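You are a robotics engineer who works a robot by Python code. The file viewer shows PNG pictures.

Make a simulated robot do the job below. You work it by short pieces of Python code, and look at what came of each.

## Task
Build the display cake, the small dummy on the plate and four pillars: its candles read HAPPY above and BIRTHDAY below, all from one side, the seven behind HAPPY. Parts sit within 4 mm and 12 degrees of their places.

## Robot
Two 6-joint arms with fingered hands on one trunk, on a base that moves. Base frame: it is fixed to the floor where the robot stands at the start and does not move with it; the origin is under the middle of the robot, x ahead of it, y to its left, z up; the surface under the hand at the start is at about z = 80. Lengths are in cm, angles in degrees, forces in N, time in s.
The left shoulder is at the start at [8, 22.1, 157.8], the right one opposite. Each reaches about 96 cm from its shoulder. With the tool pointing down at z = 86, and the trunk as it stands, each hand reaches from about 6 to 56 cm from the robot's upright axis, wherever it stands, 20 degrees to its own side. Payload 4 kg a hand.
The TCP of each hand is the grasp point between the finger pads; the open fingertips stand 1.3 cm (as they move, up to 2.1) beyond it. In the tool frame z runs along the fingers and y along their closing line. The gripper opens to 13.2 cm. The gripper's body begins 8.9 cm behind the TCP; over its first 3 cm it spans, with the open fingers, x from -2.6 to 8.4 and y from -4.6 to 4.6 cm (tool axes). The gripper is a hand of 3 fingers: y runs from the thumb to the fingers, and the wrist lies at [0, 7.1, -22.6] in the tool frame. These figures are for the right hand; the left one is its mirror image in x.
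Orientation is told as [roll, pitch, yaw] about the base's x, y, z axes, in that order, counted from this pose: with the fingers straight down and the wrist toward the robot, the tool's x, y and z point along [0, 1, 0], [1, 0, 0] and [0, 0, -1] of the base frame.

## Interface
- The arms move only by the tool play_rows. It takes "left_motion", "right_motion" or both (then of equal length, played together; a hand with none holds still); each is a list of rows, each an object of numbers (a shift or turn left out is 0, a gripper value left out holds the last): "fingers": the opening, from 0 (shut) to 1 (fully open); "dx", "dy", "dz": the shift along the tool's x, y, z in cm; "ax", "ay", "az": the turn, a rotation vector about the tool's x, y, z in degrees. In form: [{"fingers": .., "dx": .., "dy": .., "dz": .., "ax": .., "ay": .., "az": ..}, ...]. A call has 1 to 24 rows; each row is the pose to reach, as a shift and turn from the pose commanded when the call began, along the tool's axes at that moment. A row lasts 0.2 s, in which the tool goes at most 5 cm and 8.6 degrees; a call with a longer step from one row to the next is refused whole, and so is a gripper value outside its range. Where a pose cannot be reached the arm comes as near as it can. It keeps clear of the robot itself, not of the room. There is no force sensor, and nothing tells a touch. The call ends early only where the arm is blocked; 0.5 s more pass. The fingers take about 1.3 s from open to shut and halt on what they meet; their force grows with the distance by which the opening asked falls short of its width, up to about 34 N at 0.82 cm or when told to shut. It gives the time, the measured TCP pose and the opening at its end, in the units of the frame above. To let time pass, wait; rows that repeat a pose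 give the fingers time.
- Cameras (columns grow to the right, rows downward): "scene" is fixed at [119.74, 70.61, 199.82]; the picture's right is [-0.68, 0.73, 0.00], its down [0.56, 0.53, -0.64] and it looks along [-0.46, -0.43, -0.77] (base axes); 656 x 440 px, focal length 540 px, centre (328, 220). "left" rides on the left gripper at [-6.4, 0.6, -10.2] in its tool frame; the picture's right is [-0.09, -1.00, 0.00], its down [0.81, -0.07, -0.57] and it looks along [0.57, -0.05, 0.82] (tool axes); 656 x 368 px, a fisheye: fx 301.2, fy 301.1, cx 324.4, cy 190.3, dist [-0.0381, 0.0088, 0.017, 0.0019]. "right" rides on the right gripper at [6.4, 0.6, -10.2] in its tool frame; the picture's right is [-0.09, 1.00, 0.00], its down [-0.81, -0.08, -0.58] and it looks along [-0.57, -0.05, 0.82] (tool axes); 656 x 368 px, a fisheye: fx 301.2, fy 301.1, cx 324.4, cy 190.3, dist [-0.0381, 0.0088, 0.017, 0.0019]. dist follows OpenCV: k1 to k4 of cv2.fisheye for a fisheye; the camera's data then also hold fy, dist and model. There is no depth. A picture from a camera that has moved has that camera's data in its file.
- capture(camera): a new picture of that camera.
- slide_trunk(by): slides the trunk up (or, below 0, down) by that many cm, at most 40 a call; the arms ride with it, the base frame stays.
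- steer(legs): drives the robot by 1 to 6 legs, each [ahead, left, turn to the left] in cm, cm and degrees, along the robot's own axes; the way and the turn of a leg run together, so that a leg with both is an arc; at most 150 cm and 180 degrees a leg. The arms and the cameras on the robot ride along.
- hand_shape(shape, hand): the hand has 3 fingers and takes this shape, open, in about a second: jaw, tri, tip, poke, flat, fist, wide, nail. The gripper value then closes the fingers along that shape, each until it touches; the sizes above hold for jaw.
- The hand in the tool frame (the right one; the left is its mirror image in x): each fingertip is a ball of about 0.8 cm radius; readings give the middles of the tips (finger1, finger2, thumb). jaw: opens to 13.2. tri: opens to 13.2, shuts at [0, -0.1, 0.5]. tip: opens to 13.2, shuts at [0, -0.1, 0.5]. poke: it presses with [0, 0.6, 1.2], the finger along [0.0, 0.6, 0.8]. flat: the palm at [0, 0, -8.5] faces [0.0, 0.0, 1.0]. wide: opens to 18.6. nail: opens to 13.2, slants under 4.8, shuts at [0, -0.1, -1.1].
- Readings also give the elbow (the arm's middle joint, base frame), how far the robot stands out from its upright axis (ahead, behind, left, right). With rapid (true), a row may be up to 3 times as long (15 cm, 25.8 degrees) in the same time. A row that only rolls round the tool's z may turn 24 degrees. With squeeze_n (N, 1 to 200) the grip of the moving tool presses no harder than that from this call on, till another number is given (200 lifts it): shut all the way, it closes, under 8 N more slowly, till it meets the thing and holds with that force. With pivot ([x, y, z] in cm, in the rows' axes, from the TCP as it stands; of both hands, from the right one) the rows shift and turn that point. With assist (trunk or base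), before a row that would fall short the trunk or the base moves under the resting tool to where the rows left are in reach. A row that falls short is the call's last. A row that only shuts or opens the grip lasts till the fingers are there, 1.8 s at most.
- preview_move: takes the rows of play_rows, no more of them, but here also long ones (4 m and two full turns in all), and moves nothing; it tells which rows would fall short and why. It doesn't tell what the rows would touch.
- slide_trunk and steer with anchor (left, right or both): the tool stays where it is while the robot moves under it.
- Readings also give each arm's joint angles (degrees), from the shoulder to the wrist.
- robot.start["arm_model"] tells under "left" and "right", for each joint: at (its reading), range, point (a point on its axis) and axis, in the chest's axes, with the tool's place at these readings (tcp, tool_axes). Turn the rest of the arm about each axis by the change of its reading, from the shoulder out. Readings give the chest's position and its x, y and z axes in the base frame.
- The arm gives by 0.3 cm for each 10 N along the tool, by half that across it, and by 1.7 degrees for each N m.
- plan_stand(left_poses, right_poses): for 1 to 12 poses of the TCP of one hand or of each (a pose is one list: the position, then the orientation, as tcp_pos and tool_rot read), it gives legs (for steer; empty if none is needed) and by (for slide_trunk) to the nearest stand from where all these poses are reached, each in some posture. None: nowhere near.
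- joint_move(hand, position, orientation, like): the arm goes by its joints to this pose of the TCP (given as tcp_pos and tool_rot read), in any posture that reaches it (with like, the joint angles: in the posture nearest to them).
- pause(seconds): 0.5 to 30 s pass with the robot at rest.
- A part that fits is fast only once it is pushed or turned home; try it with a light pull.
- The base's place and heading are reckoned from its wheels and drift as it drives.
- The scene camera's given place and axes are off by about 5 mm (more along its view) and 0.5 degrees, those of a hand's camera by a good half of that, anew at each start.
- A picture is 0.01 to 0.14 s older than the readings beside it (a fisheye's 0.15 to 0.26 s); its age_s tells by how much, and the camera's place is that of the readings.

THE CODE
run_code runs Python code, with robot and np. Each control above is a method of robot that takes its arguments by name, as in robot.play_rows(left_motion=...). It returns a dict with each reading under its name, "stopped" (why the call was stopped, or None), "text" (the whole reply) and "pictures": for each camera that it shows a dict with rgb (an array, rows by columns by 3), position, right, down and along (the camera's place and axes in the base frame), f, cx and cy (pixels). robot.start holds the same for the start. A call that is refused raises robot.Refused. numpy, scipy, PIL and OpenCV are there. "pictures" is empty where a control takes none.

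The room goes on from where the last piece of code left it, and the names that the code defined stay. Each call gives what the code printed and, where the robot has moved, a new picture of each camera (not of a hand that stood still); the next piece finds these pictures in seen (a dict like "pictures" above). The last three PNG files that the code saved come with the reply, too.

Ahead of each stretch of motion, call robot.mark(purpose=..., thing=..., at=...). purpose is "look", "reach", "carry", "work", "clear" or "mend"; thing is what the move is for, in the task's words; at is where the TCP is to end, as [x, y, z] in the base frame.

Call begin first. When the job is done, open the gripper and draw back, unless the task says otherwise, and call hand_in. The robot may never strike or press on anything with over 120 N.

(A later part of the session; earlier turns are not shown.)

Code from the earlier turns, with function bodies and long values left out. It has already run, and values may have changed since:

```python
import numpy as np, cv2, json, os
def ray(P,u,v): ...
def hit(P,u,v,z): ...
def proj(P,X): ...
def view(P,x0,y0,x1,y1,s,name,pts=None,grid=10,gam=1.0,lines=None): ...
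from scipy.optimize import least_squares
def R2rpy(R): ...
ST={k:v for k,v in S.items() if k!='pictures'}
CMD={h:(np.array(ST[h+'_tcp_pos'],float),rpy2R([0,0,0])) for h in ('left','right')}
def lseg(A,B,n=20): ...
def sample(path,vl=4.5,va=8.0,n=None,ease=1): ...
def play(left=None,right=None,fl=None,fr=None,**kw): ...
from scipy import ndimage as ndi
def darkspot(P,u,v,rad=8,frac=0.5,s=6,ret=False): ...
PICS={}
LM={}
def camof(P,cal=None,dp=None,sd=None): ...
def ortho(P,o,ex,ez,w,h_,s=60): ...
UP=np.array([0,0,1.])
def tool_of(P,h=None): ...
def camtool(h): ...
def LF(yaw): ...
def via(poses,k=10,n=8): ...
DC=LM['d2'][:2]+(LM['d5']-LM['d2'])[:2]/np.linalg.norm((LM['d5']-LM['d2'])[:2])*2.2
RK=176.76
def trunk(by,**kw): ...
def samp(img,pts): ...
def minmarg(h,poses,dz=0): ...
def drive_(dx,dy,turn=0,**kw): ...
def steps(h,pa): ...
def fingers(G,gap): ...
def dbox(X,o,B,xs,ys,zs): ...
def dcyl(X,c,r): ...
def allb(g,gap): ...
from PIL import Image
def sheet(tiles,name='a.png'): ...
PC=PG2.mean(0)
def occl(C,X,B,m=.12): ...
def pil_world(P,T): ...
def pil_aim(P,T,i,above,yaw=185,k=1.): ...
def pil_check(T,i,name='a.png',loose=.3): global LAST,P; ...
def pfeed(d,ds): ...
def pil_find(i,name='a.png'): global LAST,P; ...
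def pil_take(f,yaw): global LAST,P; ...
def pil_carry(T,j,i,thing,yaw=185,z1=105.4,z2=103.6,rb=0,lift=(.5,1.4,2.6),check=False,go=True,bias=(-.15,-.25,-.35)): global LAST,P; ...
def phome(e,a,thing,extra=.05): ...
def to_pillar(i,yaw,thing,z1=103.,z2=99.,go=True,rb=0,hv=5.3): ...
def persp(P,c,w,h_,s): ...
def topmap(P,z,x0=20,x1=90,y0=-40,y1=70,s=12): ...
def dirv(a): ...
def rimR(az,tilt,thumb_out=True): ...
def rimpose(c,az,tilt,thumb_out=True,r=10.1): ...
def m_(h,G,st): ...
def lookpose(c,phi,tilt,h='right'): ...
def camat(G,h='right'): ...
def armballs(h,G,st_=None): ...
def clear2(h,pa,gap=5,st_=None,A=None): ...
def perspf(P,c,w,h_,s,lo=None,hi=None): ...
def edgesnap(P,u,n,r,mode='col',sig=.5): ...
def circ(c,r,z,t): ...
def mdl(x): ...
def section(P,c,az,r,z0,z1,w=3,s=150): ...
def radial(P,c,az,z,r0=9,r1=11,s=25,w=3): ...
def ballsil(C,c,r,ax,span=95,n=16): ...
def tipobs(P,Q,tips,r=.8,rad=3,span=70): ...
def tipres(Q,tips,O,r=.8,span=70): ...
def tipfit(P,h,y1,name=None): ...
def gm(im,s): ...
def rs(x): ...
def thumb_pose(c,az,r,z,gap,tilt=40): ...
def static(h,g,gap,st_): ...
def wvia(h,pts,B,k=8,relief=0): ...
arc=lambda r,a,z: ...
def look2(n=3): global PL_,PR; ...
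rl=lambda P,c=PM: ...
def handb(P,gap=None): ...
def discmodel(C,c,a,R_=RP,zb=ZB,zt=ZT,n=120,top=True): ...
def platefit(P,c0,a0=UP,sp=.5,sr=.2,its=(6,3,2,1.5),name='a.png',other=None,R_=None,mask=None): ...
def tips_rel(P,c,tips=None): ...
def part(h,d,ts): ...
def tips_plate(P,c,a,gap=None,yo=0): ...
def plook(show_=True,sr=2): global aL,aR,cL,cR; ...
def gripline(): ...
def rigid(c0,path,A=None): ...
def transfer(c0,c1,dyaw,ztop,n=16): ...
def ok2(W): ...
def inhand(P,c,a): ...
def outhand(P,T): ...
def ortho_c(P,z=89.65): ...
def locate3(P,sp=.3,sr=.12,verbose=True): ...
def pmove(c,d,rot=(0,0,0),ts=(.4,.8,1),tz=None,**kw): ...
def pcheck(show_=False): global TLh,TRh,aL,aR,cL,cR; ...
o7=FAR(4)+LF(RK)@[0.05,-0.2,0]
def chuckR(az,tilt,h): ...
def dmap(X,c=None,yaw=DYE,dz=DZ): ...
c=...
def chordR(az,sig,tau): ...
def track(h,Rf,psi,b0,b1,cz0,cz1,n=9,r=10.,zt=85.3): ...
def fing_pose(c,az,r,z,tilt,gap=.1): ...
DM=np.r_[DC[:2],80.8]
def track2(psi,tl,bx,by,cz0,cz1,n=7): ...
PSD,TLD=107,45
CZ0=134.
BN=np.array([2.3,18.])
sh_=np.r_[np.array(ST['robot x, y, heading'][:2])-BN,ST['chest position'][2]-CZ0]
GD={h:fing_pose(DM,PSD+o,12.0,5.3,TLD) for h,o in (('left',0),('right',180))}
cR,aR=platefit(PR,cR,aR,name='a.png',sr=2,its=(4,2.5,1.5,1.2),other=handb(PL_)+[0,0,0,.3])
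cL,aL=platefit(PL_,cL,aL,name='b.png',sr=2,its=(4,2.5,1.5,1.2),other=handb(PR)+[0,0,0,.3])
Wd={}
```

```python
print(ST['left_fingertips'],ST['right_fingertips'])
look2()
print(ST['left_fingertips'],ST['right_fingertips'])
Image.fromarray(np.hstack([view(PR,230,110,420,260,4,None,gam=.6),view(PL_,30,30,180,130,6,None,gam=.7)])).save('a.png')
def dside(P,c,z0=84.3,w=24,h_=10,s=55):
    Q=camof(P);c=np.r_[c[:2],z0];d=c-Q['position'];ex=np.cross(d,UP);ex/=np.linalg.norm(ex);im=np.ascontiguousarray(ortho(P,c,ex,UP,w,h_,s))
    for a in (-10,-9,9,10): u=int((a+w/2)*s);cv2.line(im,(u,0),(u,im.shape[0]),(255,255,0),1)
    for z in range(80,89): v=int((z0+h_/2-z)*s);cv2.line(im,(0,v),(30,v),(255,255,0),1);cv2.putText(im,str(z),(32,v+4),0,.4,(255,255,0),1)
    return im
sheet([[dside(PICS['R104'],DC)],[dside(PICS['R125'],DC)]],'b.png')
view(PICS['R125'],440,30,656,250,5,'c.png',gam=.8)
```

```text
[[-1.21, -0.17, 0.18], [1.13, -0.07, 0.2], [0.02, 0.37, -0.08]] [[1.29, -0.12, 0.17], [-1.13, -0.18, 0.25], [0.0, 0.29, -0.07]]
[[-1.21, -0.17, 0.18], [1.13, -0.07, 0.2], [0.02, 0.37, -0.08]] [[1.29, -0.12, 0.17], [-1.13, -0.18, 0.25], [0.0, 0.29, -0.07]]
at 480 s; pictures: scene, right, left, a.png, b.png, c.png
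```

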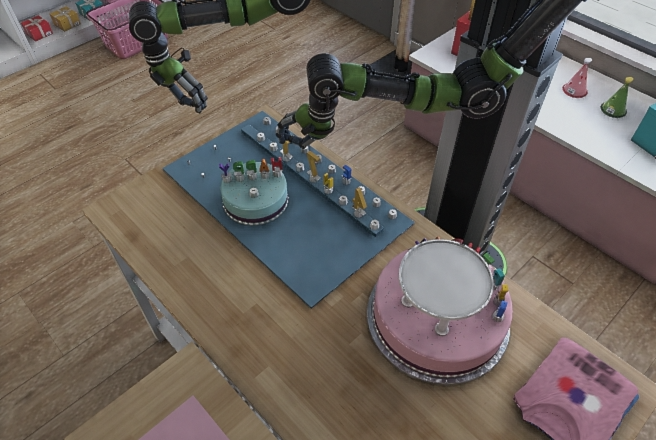

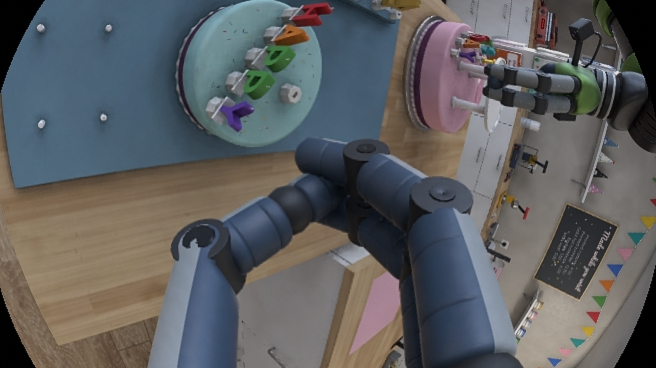

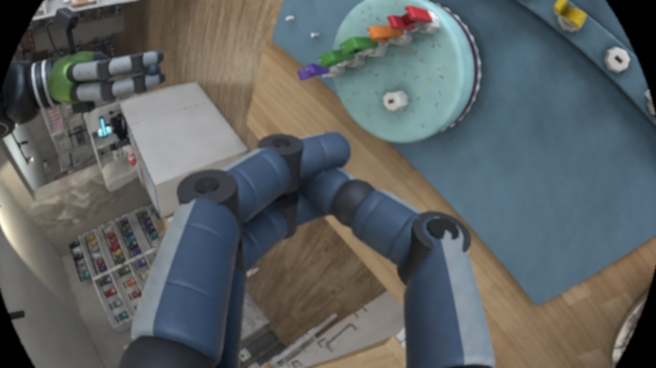

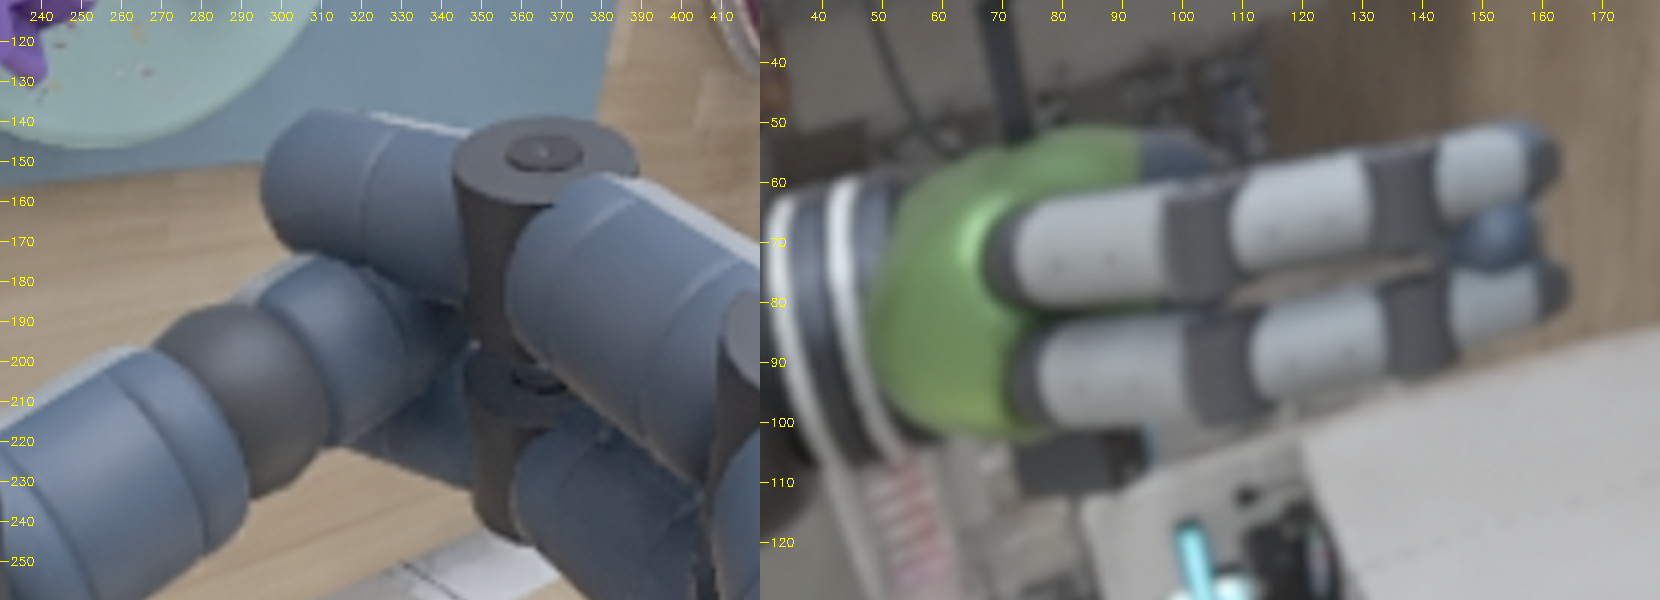

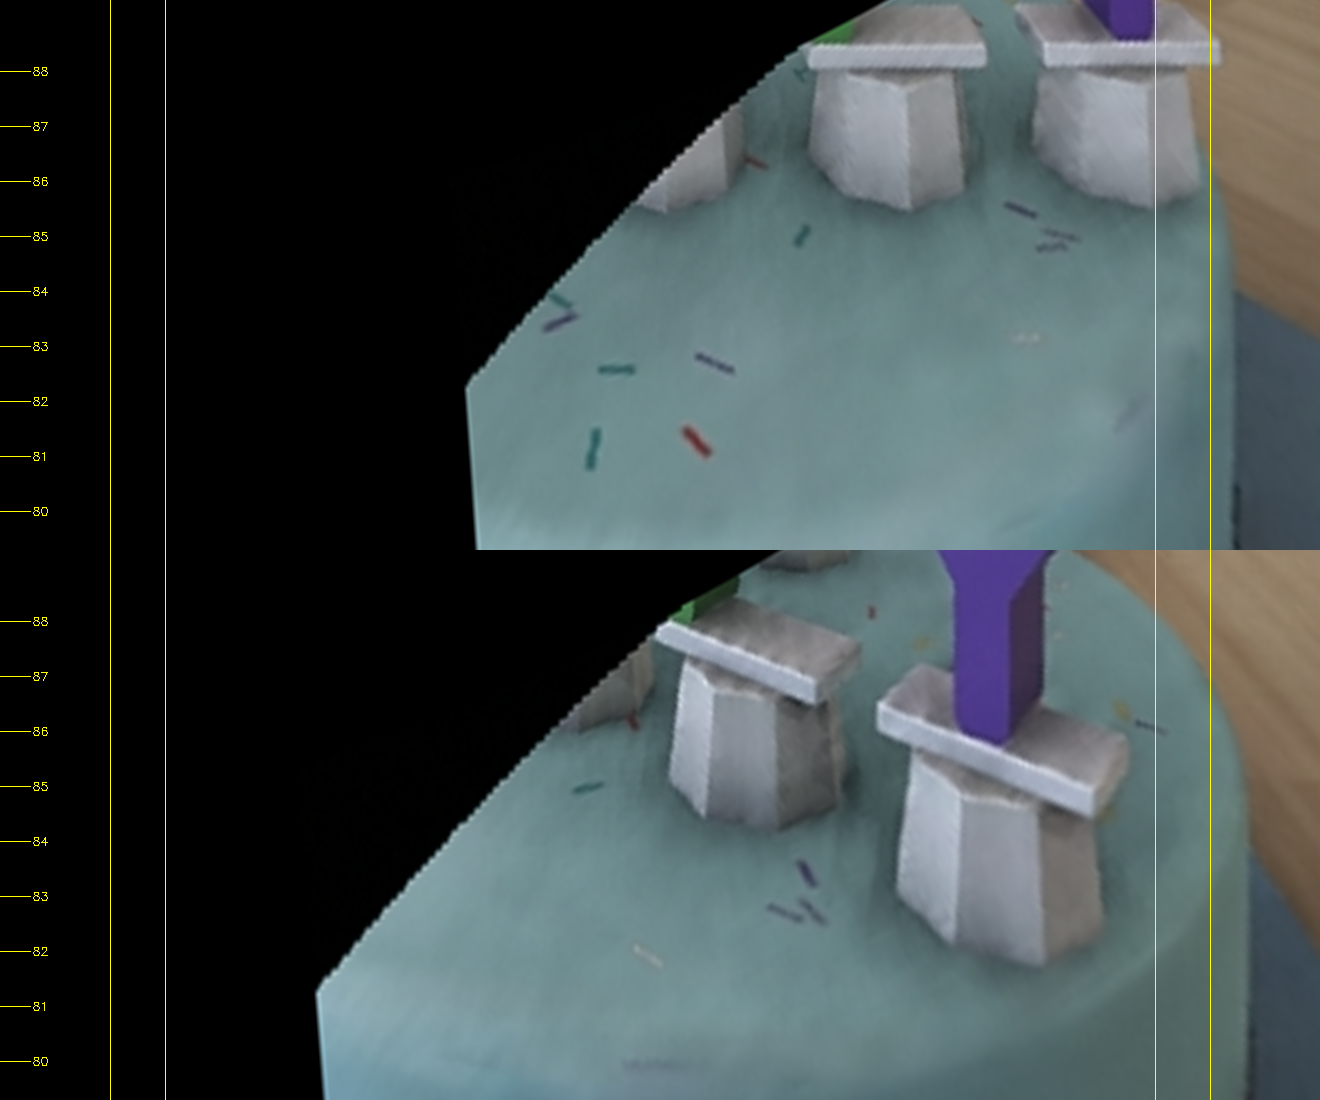

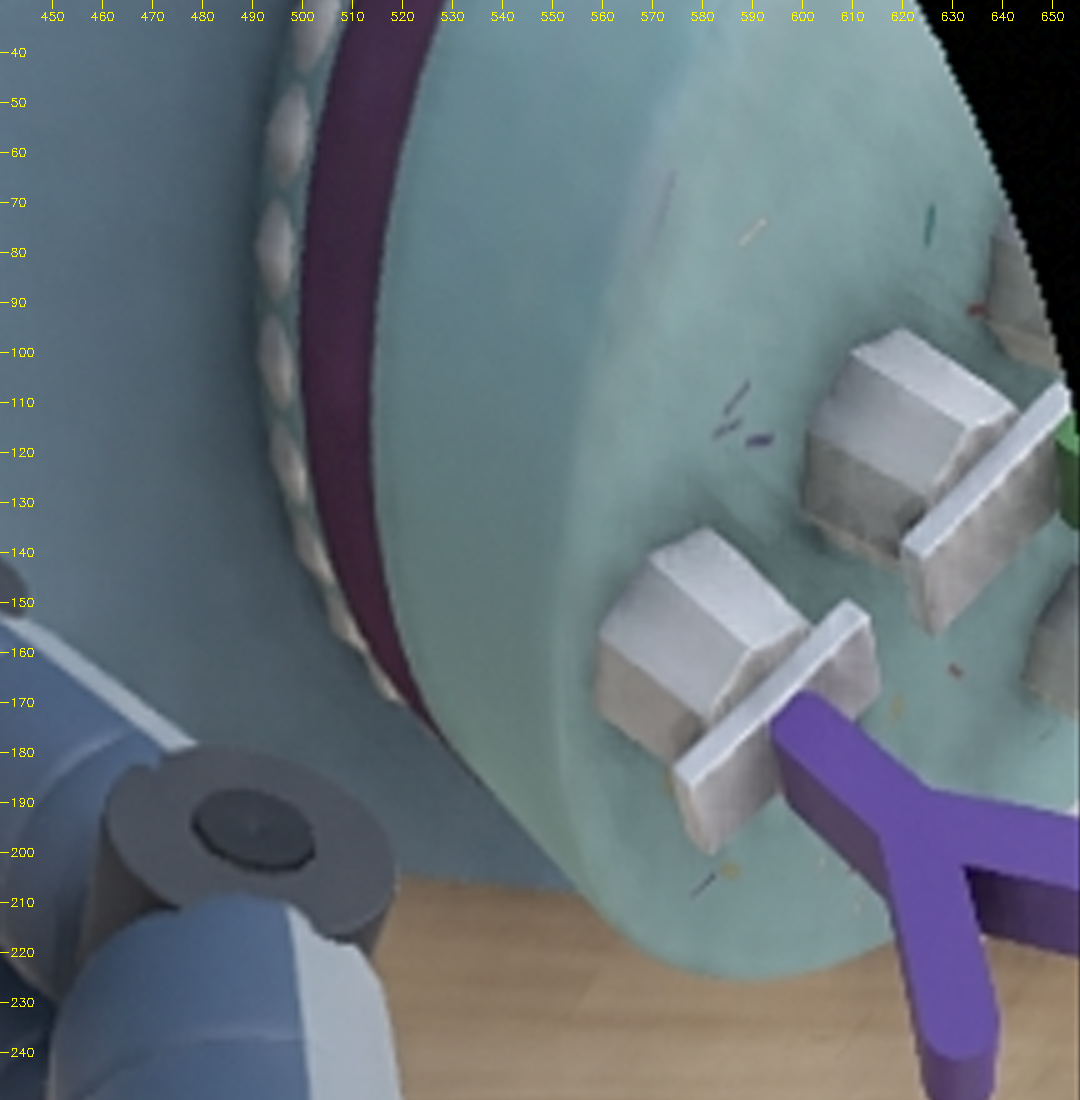

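```python
Qr=camtool('right')
for nm,uv_,xx in (('distal joint',(365.7,148.3),2.1),('prox joint',(442,193),2.3),('thumb knuckle',(200,237),1.2),('thumb mid',(292,207),0)):
    w=ray(Qr,*uv_);print(nm,Qr['position']+w*(xx-Qr['position'][0])/w[0])
for tl in (45,47,49):
    o=track2(PSD,tl,2.41,17.73,133,158.4);print(tl,o)
# profile from the two high pictures and R125
def dprofile(P,c,az,r,z0=80.3,z1=88.3):
    im,zz=section(P,c,az,r,z0,z1,w=3,s=20);return zz,im.mean(1)
zz,pr=dprofile(PICS['R125'],DC,268,9.4);print(np.c_[zz,pr][100:].round(1)[::2])
```

```text
distal joint [ 2.1   1.68 -1.47]
prox joint [ 2.3   3.26 -4.46]
thumb knuckle [ 1.2  -3.41 -4.25]
thumb mid [ 0.   -1.06 -1.55]
45 [[13, 11, 20, 15, 13, 12, 12, 15, 14, 7], [15, 12, 9, 14, 10, 9, 10, 12, 14, 16]]
47 [[14, 13, 22, 17, 14, 12, 12, 15, 12, 3], [13, 10, 7, 14, 10, 10, 12, 14, 17, 18]]
49 [[16, 15, 24, 18, 15, 13, 12, 15, 10, -99], [11, 8, 3, 14, 10, 10, 13, 16, 19, 21]]
[[ 83.3  44.8  29.5  49.9]
 [ 83.2  43.8  28.8  48.7]
 [ 83.1  42.8  27.8  47.4]
 [ 83.   42.   27.1  46.4]
 [ 82.9  40.6  26.2  44.9]
 [ 82.8  36.8  24.8  42.6]
 [ 82.7  34.   28.   43.9]
 [ 82.6  45.5  49.3  62.5]
 [ 82.5  62.4  74.6  84.9]
 [ 82.4  70.8  85.8  94.1]
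 [ 82.3  83.8  96.6 103.7]
 [ 82.2  92.2 101.2 107.9]
 [ 82.1  91.2  98.  104.7]
 [ 82.   84.7  90.9  97.8]
 [ 81.9  76.5  83.2  90.4]
 [ 81.8  68.1  76.   83.2]
 [ 81.7  60.1  69.5  76.7]
 [ 81.6  51.7  62.4  69.9]
 [ 81.5  42.7  54.1  62.2]
 [ 81.4  35.3  47.   55.7]
 [ 81.3  33.2  45.2  54.4]
 [ 81.2  35.5  48.   57.6]
 [ 81.1  38.4  51.2  61.4]
 [ 81.   41.   54.4  65.1]
 [ 80.9  43.4  57.5  68.8]
 [ 80.8  45.5  60.1  71.9]
 [ 80.7  47.3  62.4  74.5]
 [ 80.6  48.9  64.4  76.8]
 [ 80.5  50.2  66.   78.7]
 [ 80.4  51.3  67.5  80.3]]
at 480 s; pictures: none, as the robot has not moved
```

```python
sheet([[dside(PICS[n],DC,84.3,24,10,50)] for n in ('R138','R96')],'a.png')
sheet([[dside(PICS[n],DC,83.3,26,12,48)] for n in ('R11','R132')],'b.png')
view(PICS['R132'],500,60,656,290,5,'c.png',gam=.7)
```

```text
at 480 s; pictures: a.png, b.png, c.png
```

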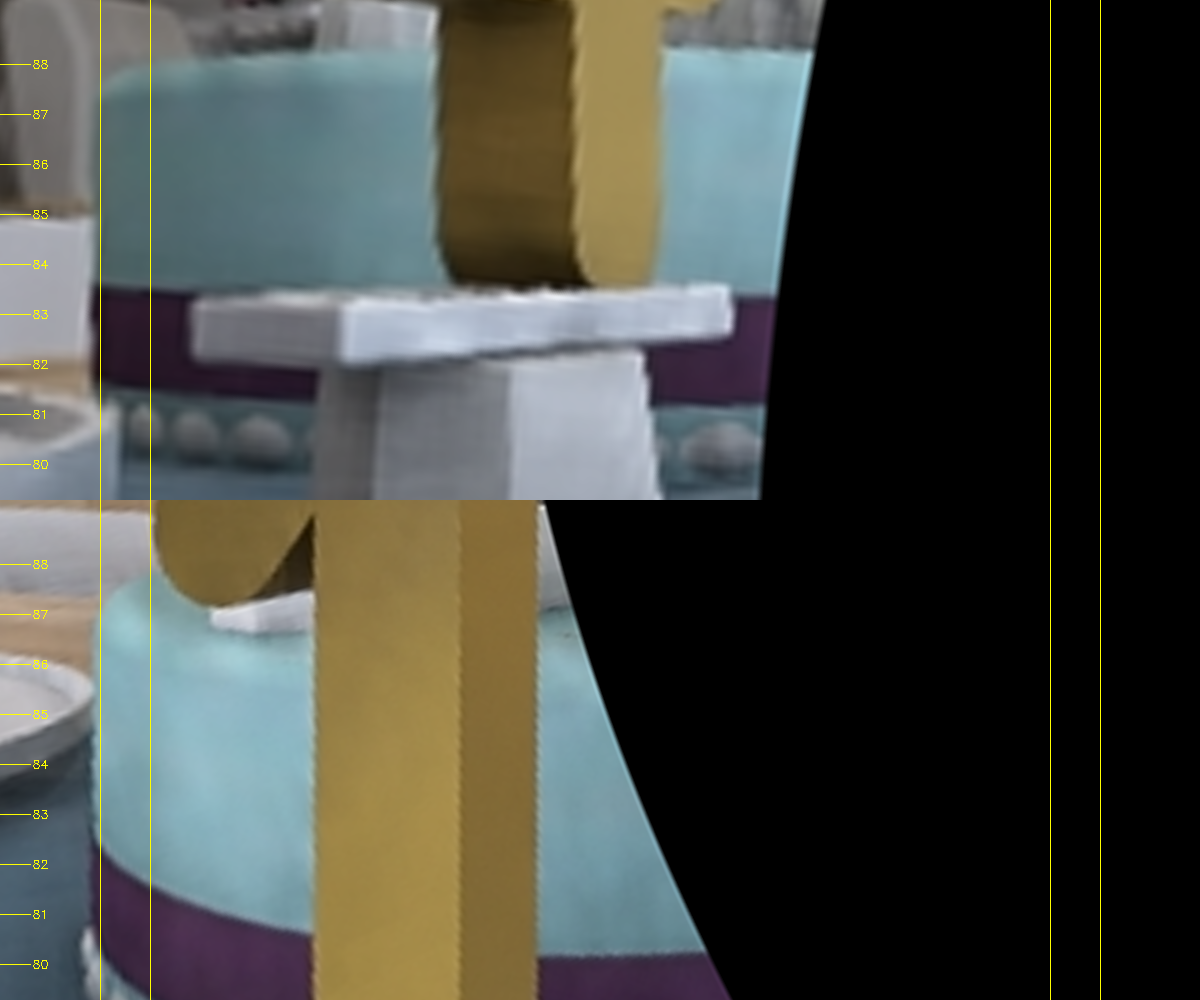

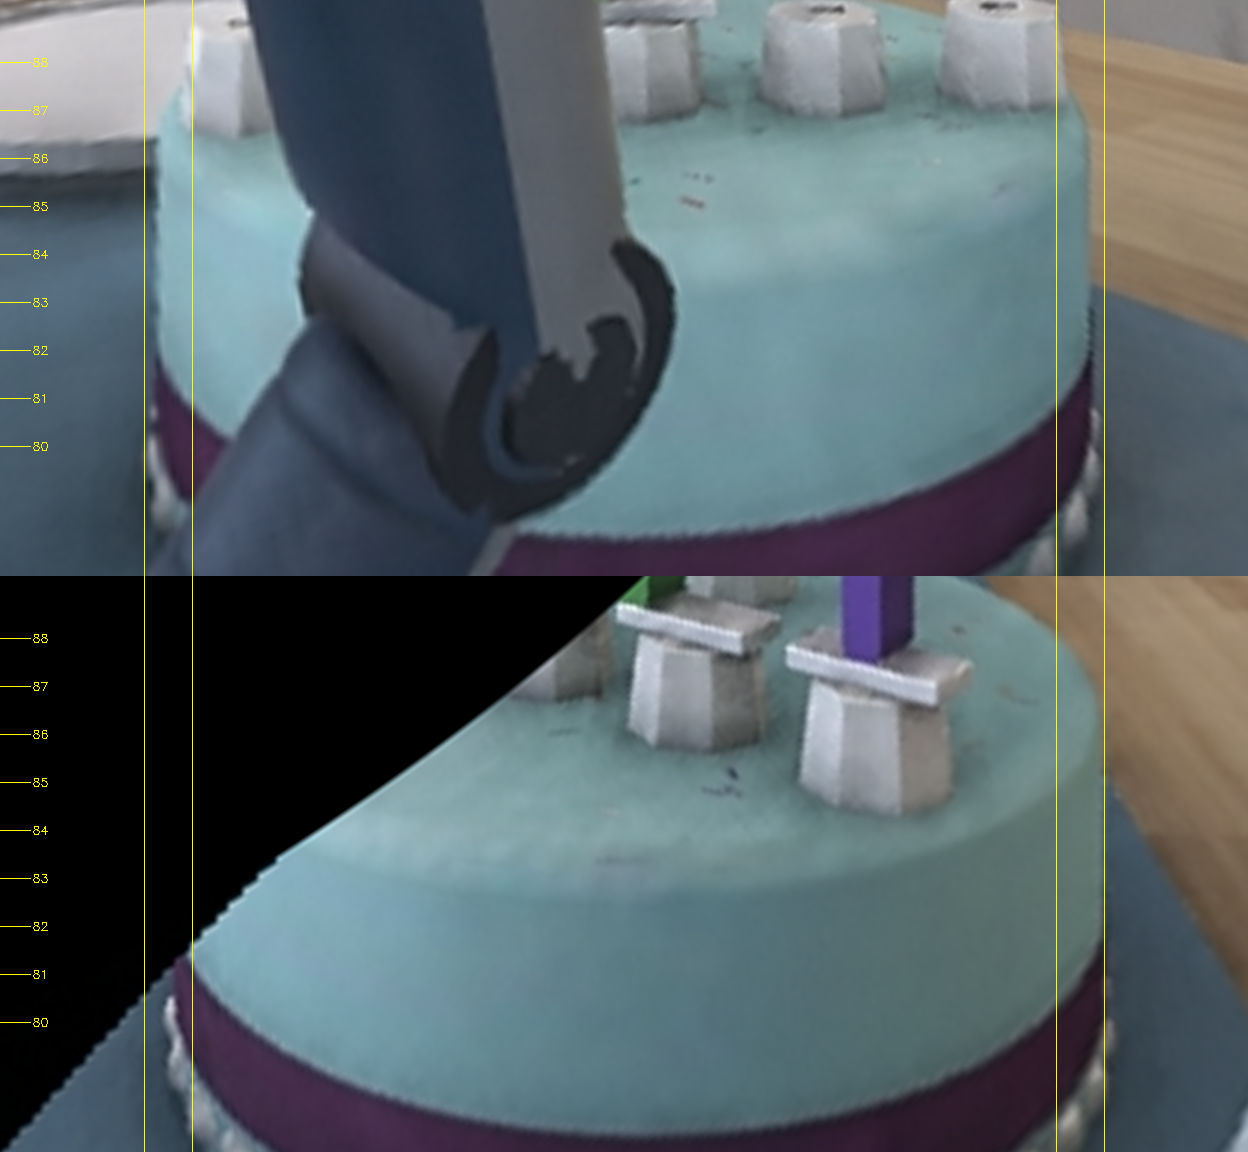

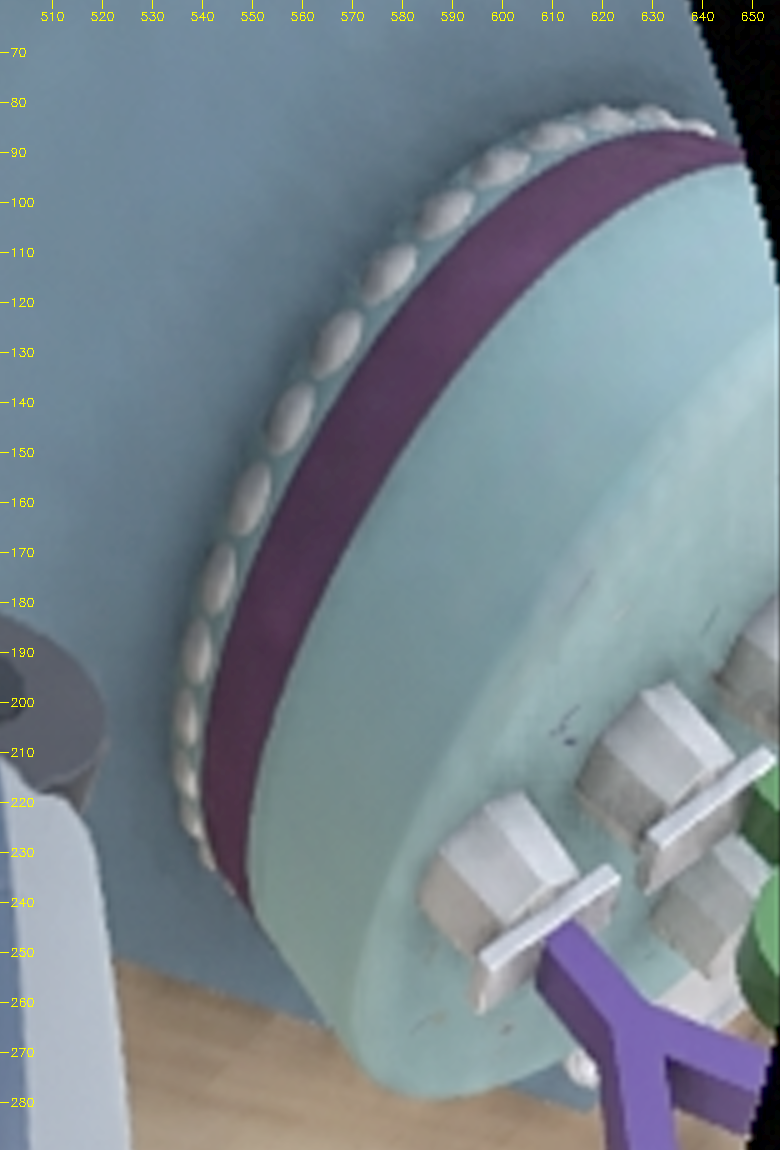

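```python
def dummodel(C,c,a,RD,h0,h1,n=120):
    e1=np.cross([0,1,0],a);e1/=np.linalg.norm(e1);e2=np.cross(a,e1);t=np.arange(n)*2*np.pi/n;rad=np.outer(np.cos(t),e1)+np.outer(np.sin(t),e2);tg=np.cross(a,rad)
    d=C-c;d=d-a*(d@a);D_=np.linalg.norm(d);d/=D_;e=np.cross(a,d);ts=np.arccos(RD/D_);S=[];hs=np.linspace(3.1,6,6)
    for sg in (1,-1): S+=[c+RD*(d*np.cos(ts)+sg*e*np.sin(ts))+a*h_ for h_ in hs]
    X=np.r_[c+(RD+.03)*rad+a*h0,c+(RD+.03)*rad+a*h1,S];TG=np.r_[tg,tg,np.tile(a,(12,1))];K=np.r_[np.zeros(n),np.ones(n),2*np.ones(12)]
    w=C-X[:2*n];fc=np.r_[(w/np.linalg.norm(w,axis=1)[:,None]*np.r_[rad,rad]).sum(1),np.ones(12)];return X,TG,K,fc
def dumobs(P,c,a,par,r,B=None):
    Q=camof(P);C=Q['position'];X,TG,K,fc=dummodel(C,c,a,*par);u=proj(Q,X);t_=proj(Q,X+.01*TG)-u;t_/=np.linalg.norm(t_,axis=1)[:,None];n=np.c_[t_[:,1],-t_[:,0]]
    good=(fc>.12)&(u[:,0]>6)&(u[:,0]<649)&(u[:,1]>3)&(u[:,1]<363)&((X-C)@Q['along']>0)&(np.hypot(u[:,0]-324,u[:,1]-190)<325)&~occl(C,X,B,.3)
    upn=np.sign(((proj(Q,X+.01*a)-u)*n).sum(1));n*=np.where(K<2,upn,1)[:,None]
    f=ndi.gaussian_filter(P['f32'],(.5,.5,0));pur=(f[...,0]+f[...,2])/2-f[...,1]*1.25;d=np.arange(-r-1,r+1.01,.125);pr=samp(f,u[:,None]+d[None,:,None]*n[:,None]);dd=d[4:-4]
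    dp_=pr[:,8:]-pr[:,:-8];lum=dp_.mean(-1,keepdims=True);g=np.where((K==0)[:,None],-dp_[...,1],np.where((K==1)[:,None],dp_[...,1],np.sqrt((.6*lum[...,0])**2+4*((dp_-lum)**2).mean(-1))))
    j=(g*np.exp(-(dd/(1.5*r))**2)).argmax(1);gm=g[np.arange(len(u)),j];good&=(gm>np.where(K==2,3,7))&(np.abs(dd[j])<r)
    E_=u+dd[j][:,None]*n;ins=samp(f,E_+n*np.where(K==0,2.5,-2.5)[:,None]);good&=(K==2)|(ins[:,1]<.85*ins[:,0])
    return E_,n,good,K
names=['R49','R51','R53','R43','R45','R22','R12','R14','R17','R19','R0','R1']
par=np.array([9.4,1.2,2.8]);c_=DM.copy()
for r in (6,3,2):
    O=[dumobs(PICS[n],c_,UP,par,r,fingers(tool_of(PICS[n]),3 if n not in('R0','R1') else 13)) for n in names]
    def rs(x):
        out=[]
        for n,(E_,nn,g,K) in zip(names,O):
            Q=camof(PICS[n]);out.append(((E_-proj(Q,dummodel(Q['position'],np.r_[x[:2],80.8],UP,*x[2:])[0]))*nn).sum(1)[g])
        return np.concatenate(out)
    S_=least_squares(rs,np.r_[c_[:2],par],loss='soft_l1',f_scale=.5);c_=np.r_[S_.x[:2],80.8];par=S_.x[2:]
print(S_.x,np.sqrt(np.diag(np.linalg.inv(S_.jac.T@S_.jac)))*.4,np.median(np.abs(S_.fun)),[[int((g&(K==k)).sum()) for k in range(3)] for _,_,g,K in O])
```

```text
code279:3: RuntimeWarning: invalid value encountered in arccos
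  d=C-c;d=d-a*(d@a);D_=np.linalg.norm(d);d/=D_;e=np.cross(a,d);ts=np.arccos(RD/D_);S=[];hs=np.linspace(3.1,6,6)
[ 57.85 -16.36   9.31   1.16   2.91] [0.   0.01 0.   0.03 0.02] 0.1263582766877439 [[14, 17, 12], [25, 23, 6], [26, 25, 6], [0, 0, 12], [0, 0, 12], [0, 0, 0], [0, 0, 0], [0, 0, 0], [1, 3, 6], [2, 3, 6], [0, 0, 0], [0, 0, 12]]
at 480 s; pictures: none, as the robot has not moved
```

```python
DPAR=S_.x[2:].copy();DM2=np.r_[S_.x[:2],80.8]
def dumfit(P,c0,a0=UP,sp=.6,sr=.2,its=(8,4,2,1.5),name='a.png',other=None,B=None):
    Q=camof(P);C=Q['position'];B=handb(P) if B is None else B;c0=np.array(c0,float)
    if other is not None: B=np.r_[B,other]
    def T(x): a=a0+np.radians([x[3],x[4],0]);a=a/np.linalg.norm(a);return c0+x[:3],a
    x=np.zeros(5)
    for r in its:
        E_,n,good,K=dumobs(P,*T(x),DPAR,r,B);res=lambda x:((E_-proj(Q,dummodel(C,*T(x),*DPAR)[0]))*n).sum(1)
        S_=least_squares(lambda x:np.r_[res(x)[good]/.35,x[:3]/sp,x[3:]/sr],x,loss='soft_l1');x=S_.x
    e=res(x);c,a=T(x);print(P['name'],'dummy',c,'tilt',np.degrees(a[:2]).round(2),'sd',np.sqrt(np.diag(np.linalg.inv(S_.jac.T@S_.jac))),[(int((good&(K==k)).sum()),round(float(np.median(e[good&(K==k)])),2) if (good&(K==k)).any() else None) for k in range(3)],'rms',np.sqrt(np.mean(e[good]**2)).round(2))
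    if name:
        X=dummodel(C,c,a,*DPAR)[0];top=dummodel(C,c,a,DPAR[0]-.2,6.9,6.9)[0][:120];u=proj(Q,np.r_[X,top]);lo=np.maximum(0,u.min(0)-25);hi=np.minimum([656,368],u.max(0)+25)
        view(P,*lo,*hi,max(2,min(5,int(1100/(hi-lo).max()))),name,gam=.8,pts=E_[good],lines=[u[:120],u[120:240],u[240:246],u[246:252],u[252:]])
    return c,a
dR,_=dumfit(PR,DM2,name='a.png',sp=(.6,.6,.15));dL,_=dumfit(PL_,DM2,name='b.png',sp=(.6,.6,.15))
for P_ in (PR,PL_):
    Q=camof(P_);u=darkspot(P_,*proj(Q,LM['d5']),6);print(hit(Q,*u,89.52),LM['d5'])
```

```text
R171 dummy [ 57.8  -16.78  80.75] tilt [-0.   -0.03] sd [0.02 0.03 0.1  0.19 0.19] [(19, -0.0), (21, -0.02), (9, -0.0)] rms 0.1
L170 dummy [ 57.77 -16.53  80.8 ] tilt [0.01 0.02] sd [0.55 0.27 0.15 0.2  0.2 ] [(0, None), (0, None), (6, -0.0)] rms 0.1
[ 60.25 -13.72  89.52] [ 60.33 -13.22  89.52]
[ 60.2  -13.41  89.52] [ 60.33 -13.22  89.52]
at 480 s; pictures: a.png, b.png
```

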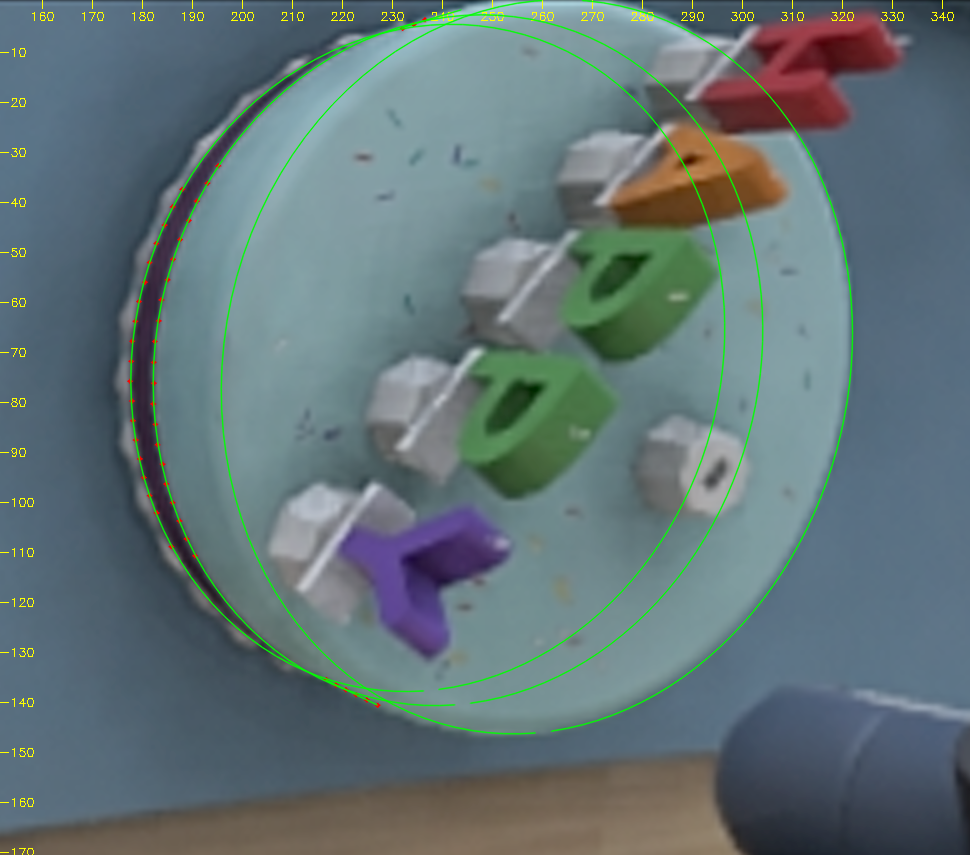

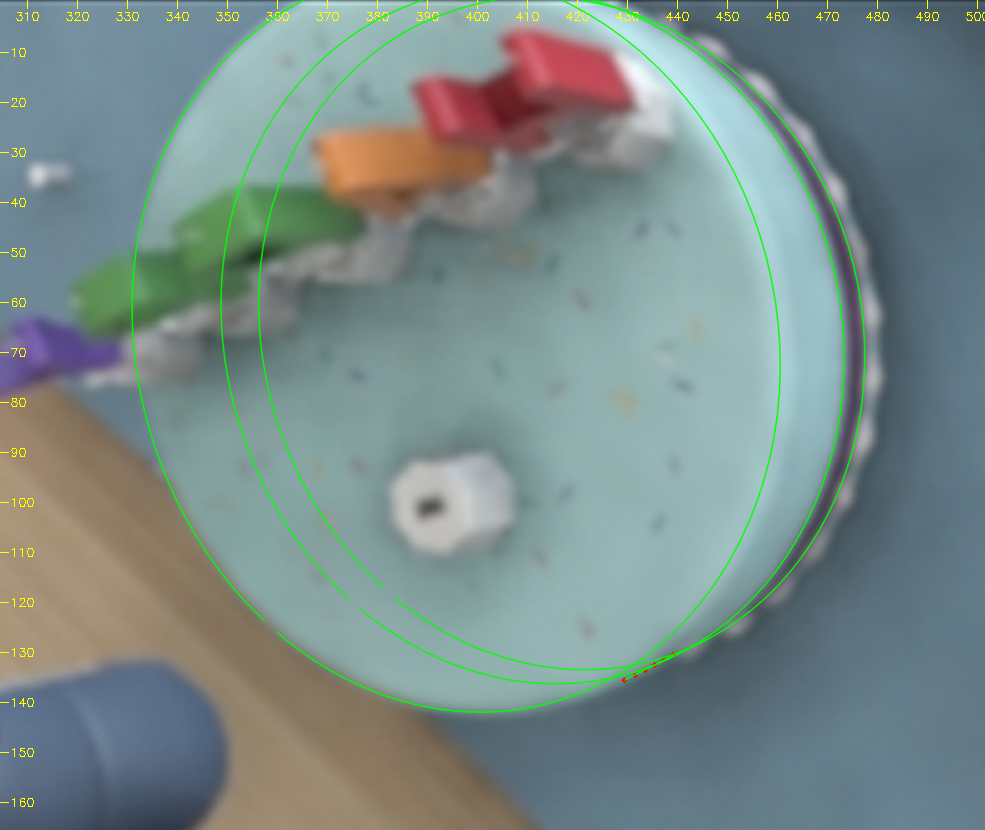

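```python
DC_old=DC.copy();DC=np.array([57.85,-16.36]);DM=np.r_[DC,80.8]
by=-25.55
for h in CMD:
    st2=(2.41,17.73,-.7,ST['chest position'][2]+by);g=(CMD[h][0]+UP*by,CMD[h][1]);clear2(h,[g],.1,st2,g)
print([dbox(allb((CMD['left'][0]+UP*z,CMD['left'][1]*[-1,1,1]),.1),o7,LF(RK),(-2.4,2.4),(-.7,.7),(0,9.1)).round(1) for z in (-10,-15,-20,-25)])
trunk(by)
look2();dR,_=dumfit(PR,dR,name='a.png',sp=(.6,.6,.3));dL,_=dumfit(PL_,dL,name='b.png',sp=(.6,.6,.3))
def tcp_rel(P,c,a=UP):
    X=tool_of(P)[0]-c;z=X@a;print(P['cam'],'r %.2f z %.2f az %.1f'%(np.linalg.norm(X-z*a),z,np.degrees(np.arctan2(X[1],X[0]))%360),R2rpy(tool_of(P)[1]).round(1))
tcp_rel(PL_,dL);tcp_rel(PR,dR)
```

```text
left {'cakeL': (11.7, 0), 'dumL': (7.1, 0), 'num': (4.3, 0), 'dummy': (0.9, 0), 'cake': (12.3, 0), 'pil': (17.5, 0), 'table': (2.2, 0), 'rack': (2.3, 0)}
right {'cakeL': (49.5, 0), 'dumL': (3.0, 0), 'num': (9.7, 0), 'dummy': (1.9, 0), 'cake': (49.2, 0), 'pil': (55.1, 0), 'table': (2.3, 0), 'rack': (16.7, 0)}
[np.float64(12.9), np.float64(10.2), np.float64(7.2), np.float64(5.3)]
left [54.32 -4.74 84.83] err [-0.11  0.11  0.12] [ -40.   24.   82.    2. -101.  -32.]
right [ 61.12 -29.14  84.75] err [-0.16 -0.21 -0.05] [  32.   48.   42.    3.  -93. -140.]
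chest [2.82, 17.77, 132.8]
R173 dummy [ 57.81 -16.75  80.93] tilt [-0.01  0.02] sd [0.05 0.07 0.08 0.19 0.2 ] [(14, 0.02), (13, -0.0), (0, None)] rms 0.13
L172 dummy [ 57.69 -16.47  80.8 ] tilt [-0.02 -0.01] sd [0.05 0.06 0.08 0.2  0.2 ] [(14, -0.0), (12, 0.0), (0, None)] rms 0.06
left r 11.98 z 3.89 az 106.1 [  0.3 -45.  -73. ]
right r 12.90 z 3.77 az 285.4 [ -0.1 -45.1 107.1]
at 484 s; pictures: scene, right, left, a.png, b.png
```

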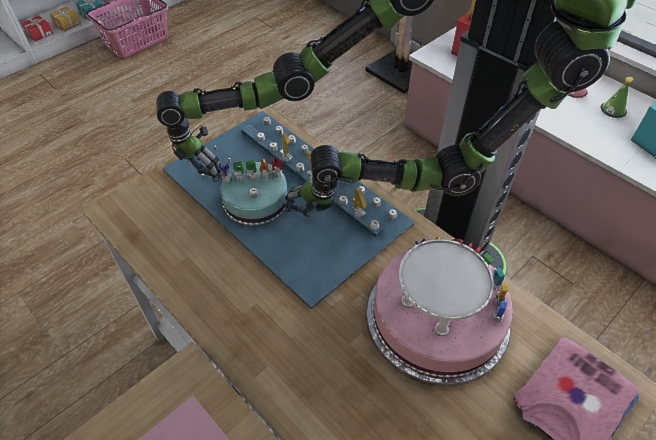

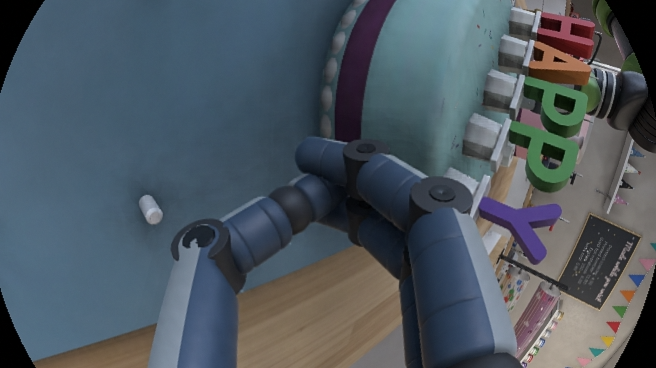

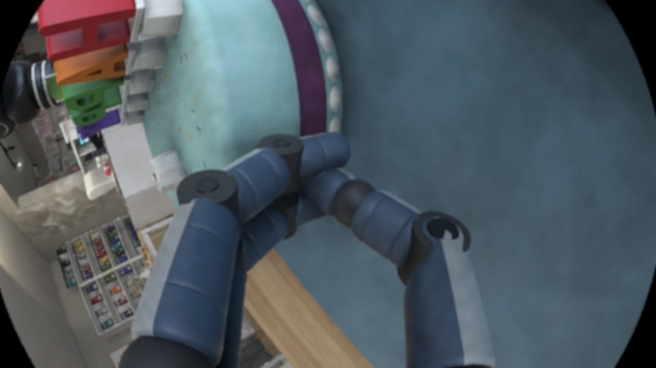

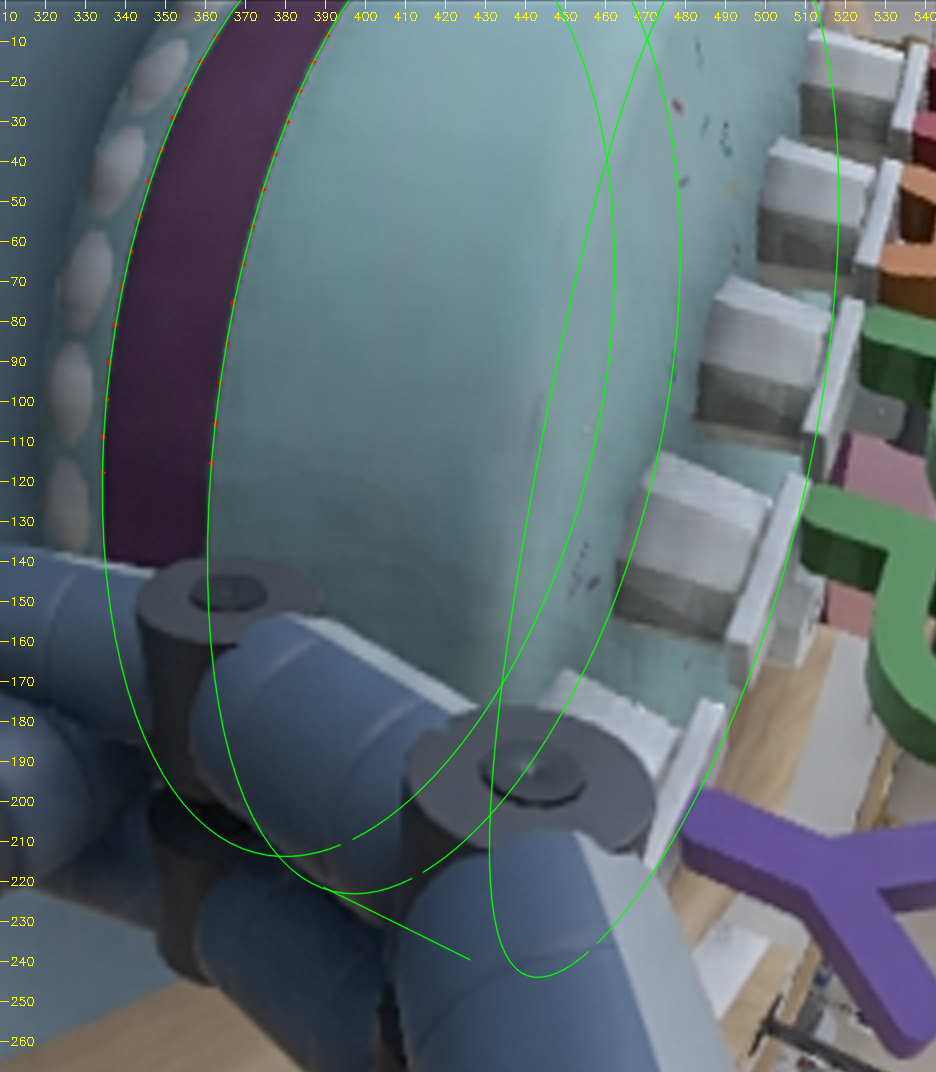

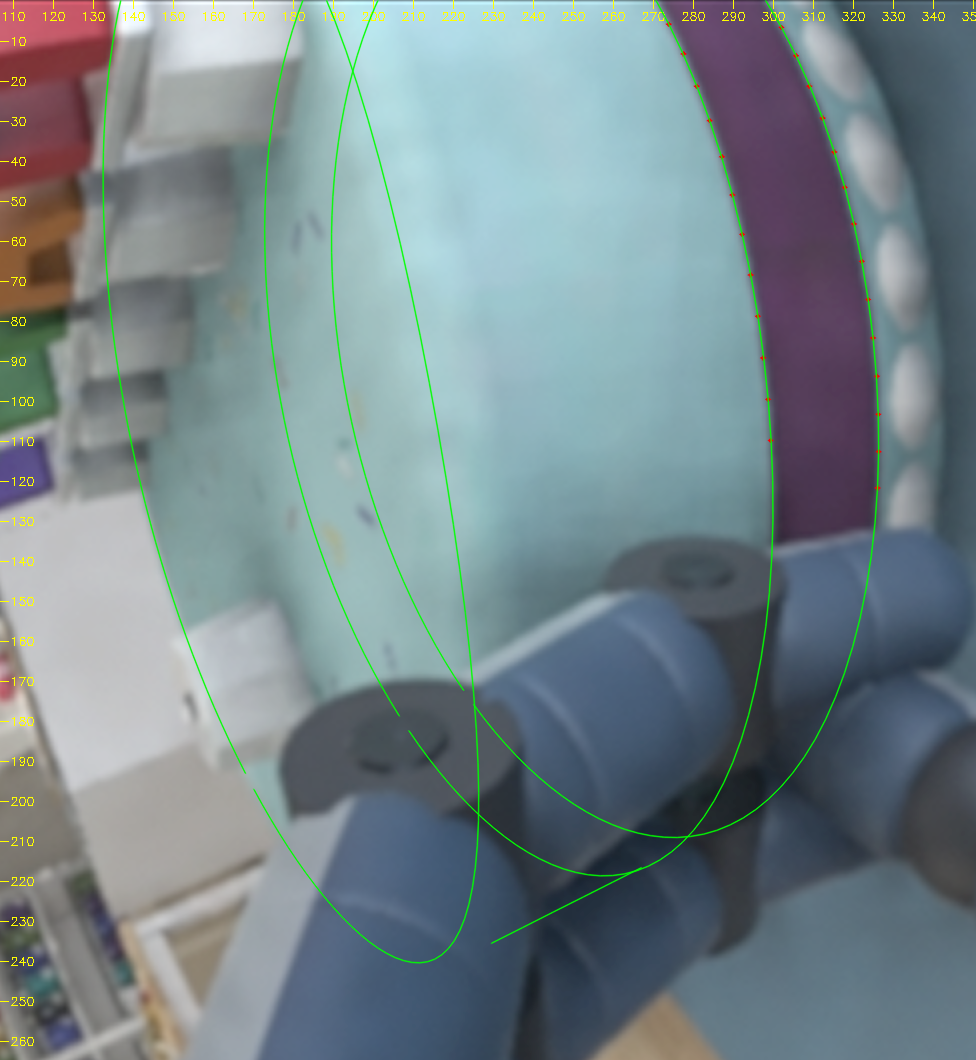

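```python
import inspect
from PIL import Image
s=robot.capture(camera='scene')['pictures']['scene']['rgb']
Image.fromarray(s).resize((1312,880),Image.LANCZOS).save('a.png')
Image.fromarray(PL_['rgb'].astype(np.uint8)).resize((1312,736),Image.LANCZOS).save('b.png')
Image.fromarray(PR['rgb'].astype(np.uint8)).resize((1312,736),Image.LANCZOS).save('c.png')
print({k:v for k,v in ST.items() if k not in('pictures','text')})
print(dL,dR,DPAR)
```

```text
{'stopped': None, 't': 484.1, 'left_tcp_pos': [54.31, -4.74, 84.79], 'left_tool_rot': [0.3, -45.0, -73.0], 'left_finger_gap': 0.0, 'left_shape': 'jaw', 'left_fingertips': [[-1.21, -0.17, 0.18], [1.13, -0.07, 0.2], [0.02, 0.37, -0.08]], 'left_joint angles': [-39.6, 24.0, 0.0, 81.9, 2.5, -101.4, -32.0], 'left_elbow': [25.0, 27.85, 100.36], 'right_tcp_pos': [61.13, -29.14, 84.74], 'right_tool_rot': [-0.1, -45.1, 107.1], 'right_finger_gap': 0.0, 'right_shape': 'jaw', 'right_fingertips': [[1.29, -0.12, 0.17], [-1.13, -0.18, 0.25], [0.0, 0.29, -0.07]], 'right_joint angles': [32.4, 47.6, 0.0, 41.5, 3.3, -92.7, -140.0], 'right_elbow': [35.34, -20.56, 110.1], 'trunk travel left (down, up)': [-58.1, 25.9], 'robot x, y, heading': [2.41, 17.76, -0.7], 'stands out': [68.2, 29.0, 31.9, 62.4], 'chest position': [2.83, 17.77, 132.79], 'chest axes': [[0.9999, -0.0124, -0.0029], [0.0124, 0.9999, 0.0018], [0.0029, -0.0019, 1.0]], 'arm_model': {'left': {'at': [40.9, 31.94, 0.0, 53.24, -27.55, -114.7, -45.95], 'range': [[-107.0, 107.0], [-66.0, 124.0], [0.0, 0.0], [2.0, 147.0], [-164.0, 164.0], [-115.0, 115.0], [-172.0, 172.0]], 'point': [[7.47, 21.94, 10.42], [7.5, 21.95, 0.06], [12.03, 25.86, -9.47], [25.02, 37.07, -29.69], [33.04, 44.01, -34.36], [50.56, 59.18, -36.25], [46.09, 59.19, -41.63]], 'axis': [[-0.0032, -0.0008, 1.0], [0.6547, -0.7559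, 0.0015], [0.0, 0.0, 0.0], [0.6547, -0.7559, 0.0015], [-0.7535, -0.6525, 0.0811], [0.5525, -0.6952, -0.4597], [0.6386, -0.0014, 0.7696]], 'slides': [False, False, False, False, False, False, False], 'tcp': [43.62, 59.21, -58.85], 'tool_axes': [[0.0009, 1.0, 0.0011], [1.0, -0.0009, 0.0055], [0.0055, 0.0011, -1.0]]}, 'right': {'at': [6.04, 43.54, 0.0, 32.67, -4.3, -115.87, -6.52], 'range': [[-107.0, 107.0], [-66.0, 124.0], [0.0, 0.0], [2.0, 147.0], [-164.0, 164.0], [-115.0, 115.0], [-172.0, 172.0]], 'point': [[7.47, -22.22, 10.38], [7.5, -22.21, 0.02], [15.23, -23.02, -8.11], [36.0, -25.2, -24.46], [45.69, -26.22, -30.73], [68.17, -28.59, -36.21], [63.69, -28.59, -41.59]], 'axis': [[0.0032, 0.0008, -1.0], [-0.1053, -0.9944, -0.0012], [0.0, 0.0, 0.0], [-0.1053, -0.9944, -0.0012], [0.9665, -0.102, -0.2355], [-0.0874, -0.9936, 0.0717], [-0.6389, 0.0007, -0.7693]], 'slides': [False, False, False, False, False, False, False], 'tcp': [61.21, -28.57, -58.8], 'tool_axes': [[0.0, 1.0, 0.0009], [1.0, 0.0, 0.0051], [0.0051, 0.0009, -1.0]]}}, "right joints allow a turn about the tool's z of": [20.0, -30.0], "left joints allow a turn about the tool's z of": [130.0, -210.0]}
[ 57.69 -16.47  80.8 ] [ 57.81 -16.75  80.93] [9.31 1.16 2.91]
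at 484 s; pictures: a.png, b.png, c.png
```

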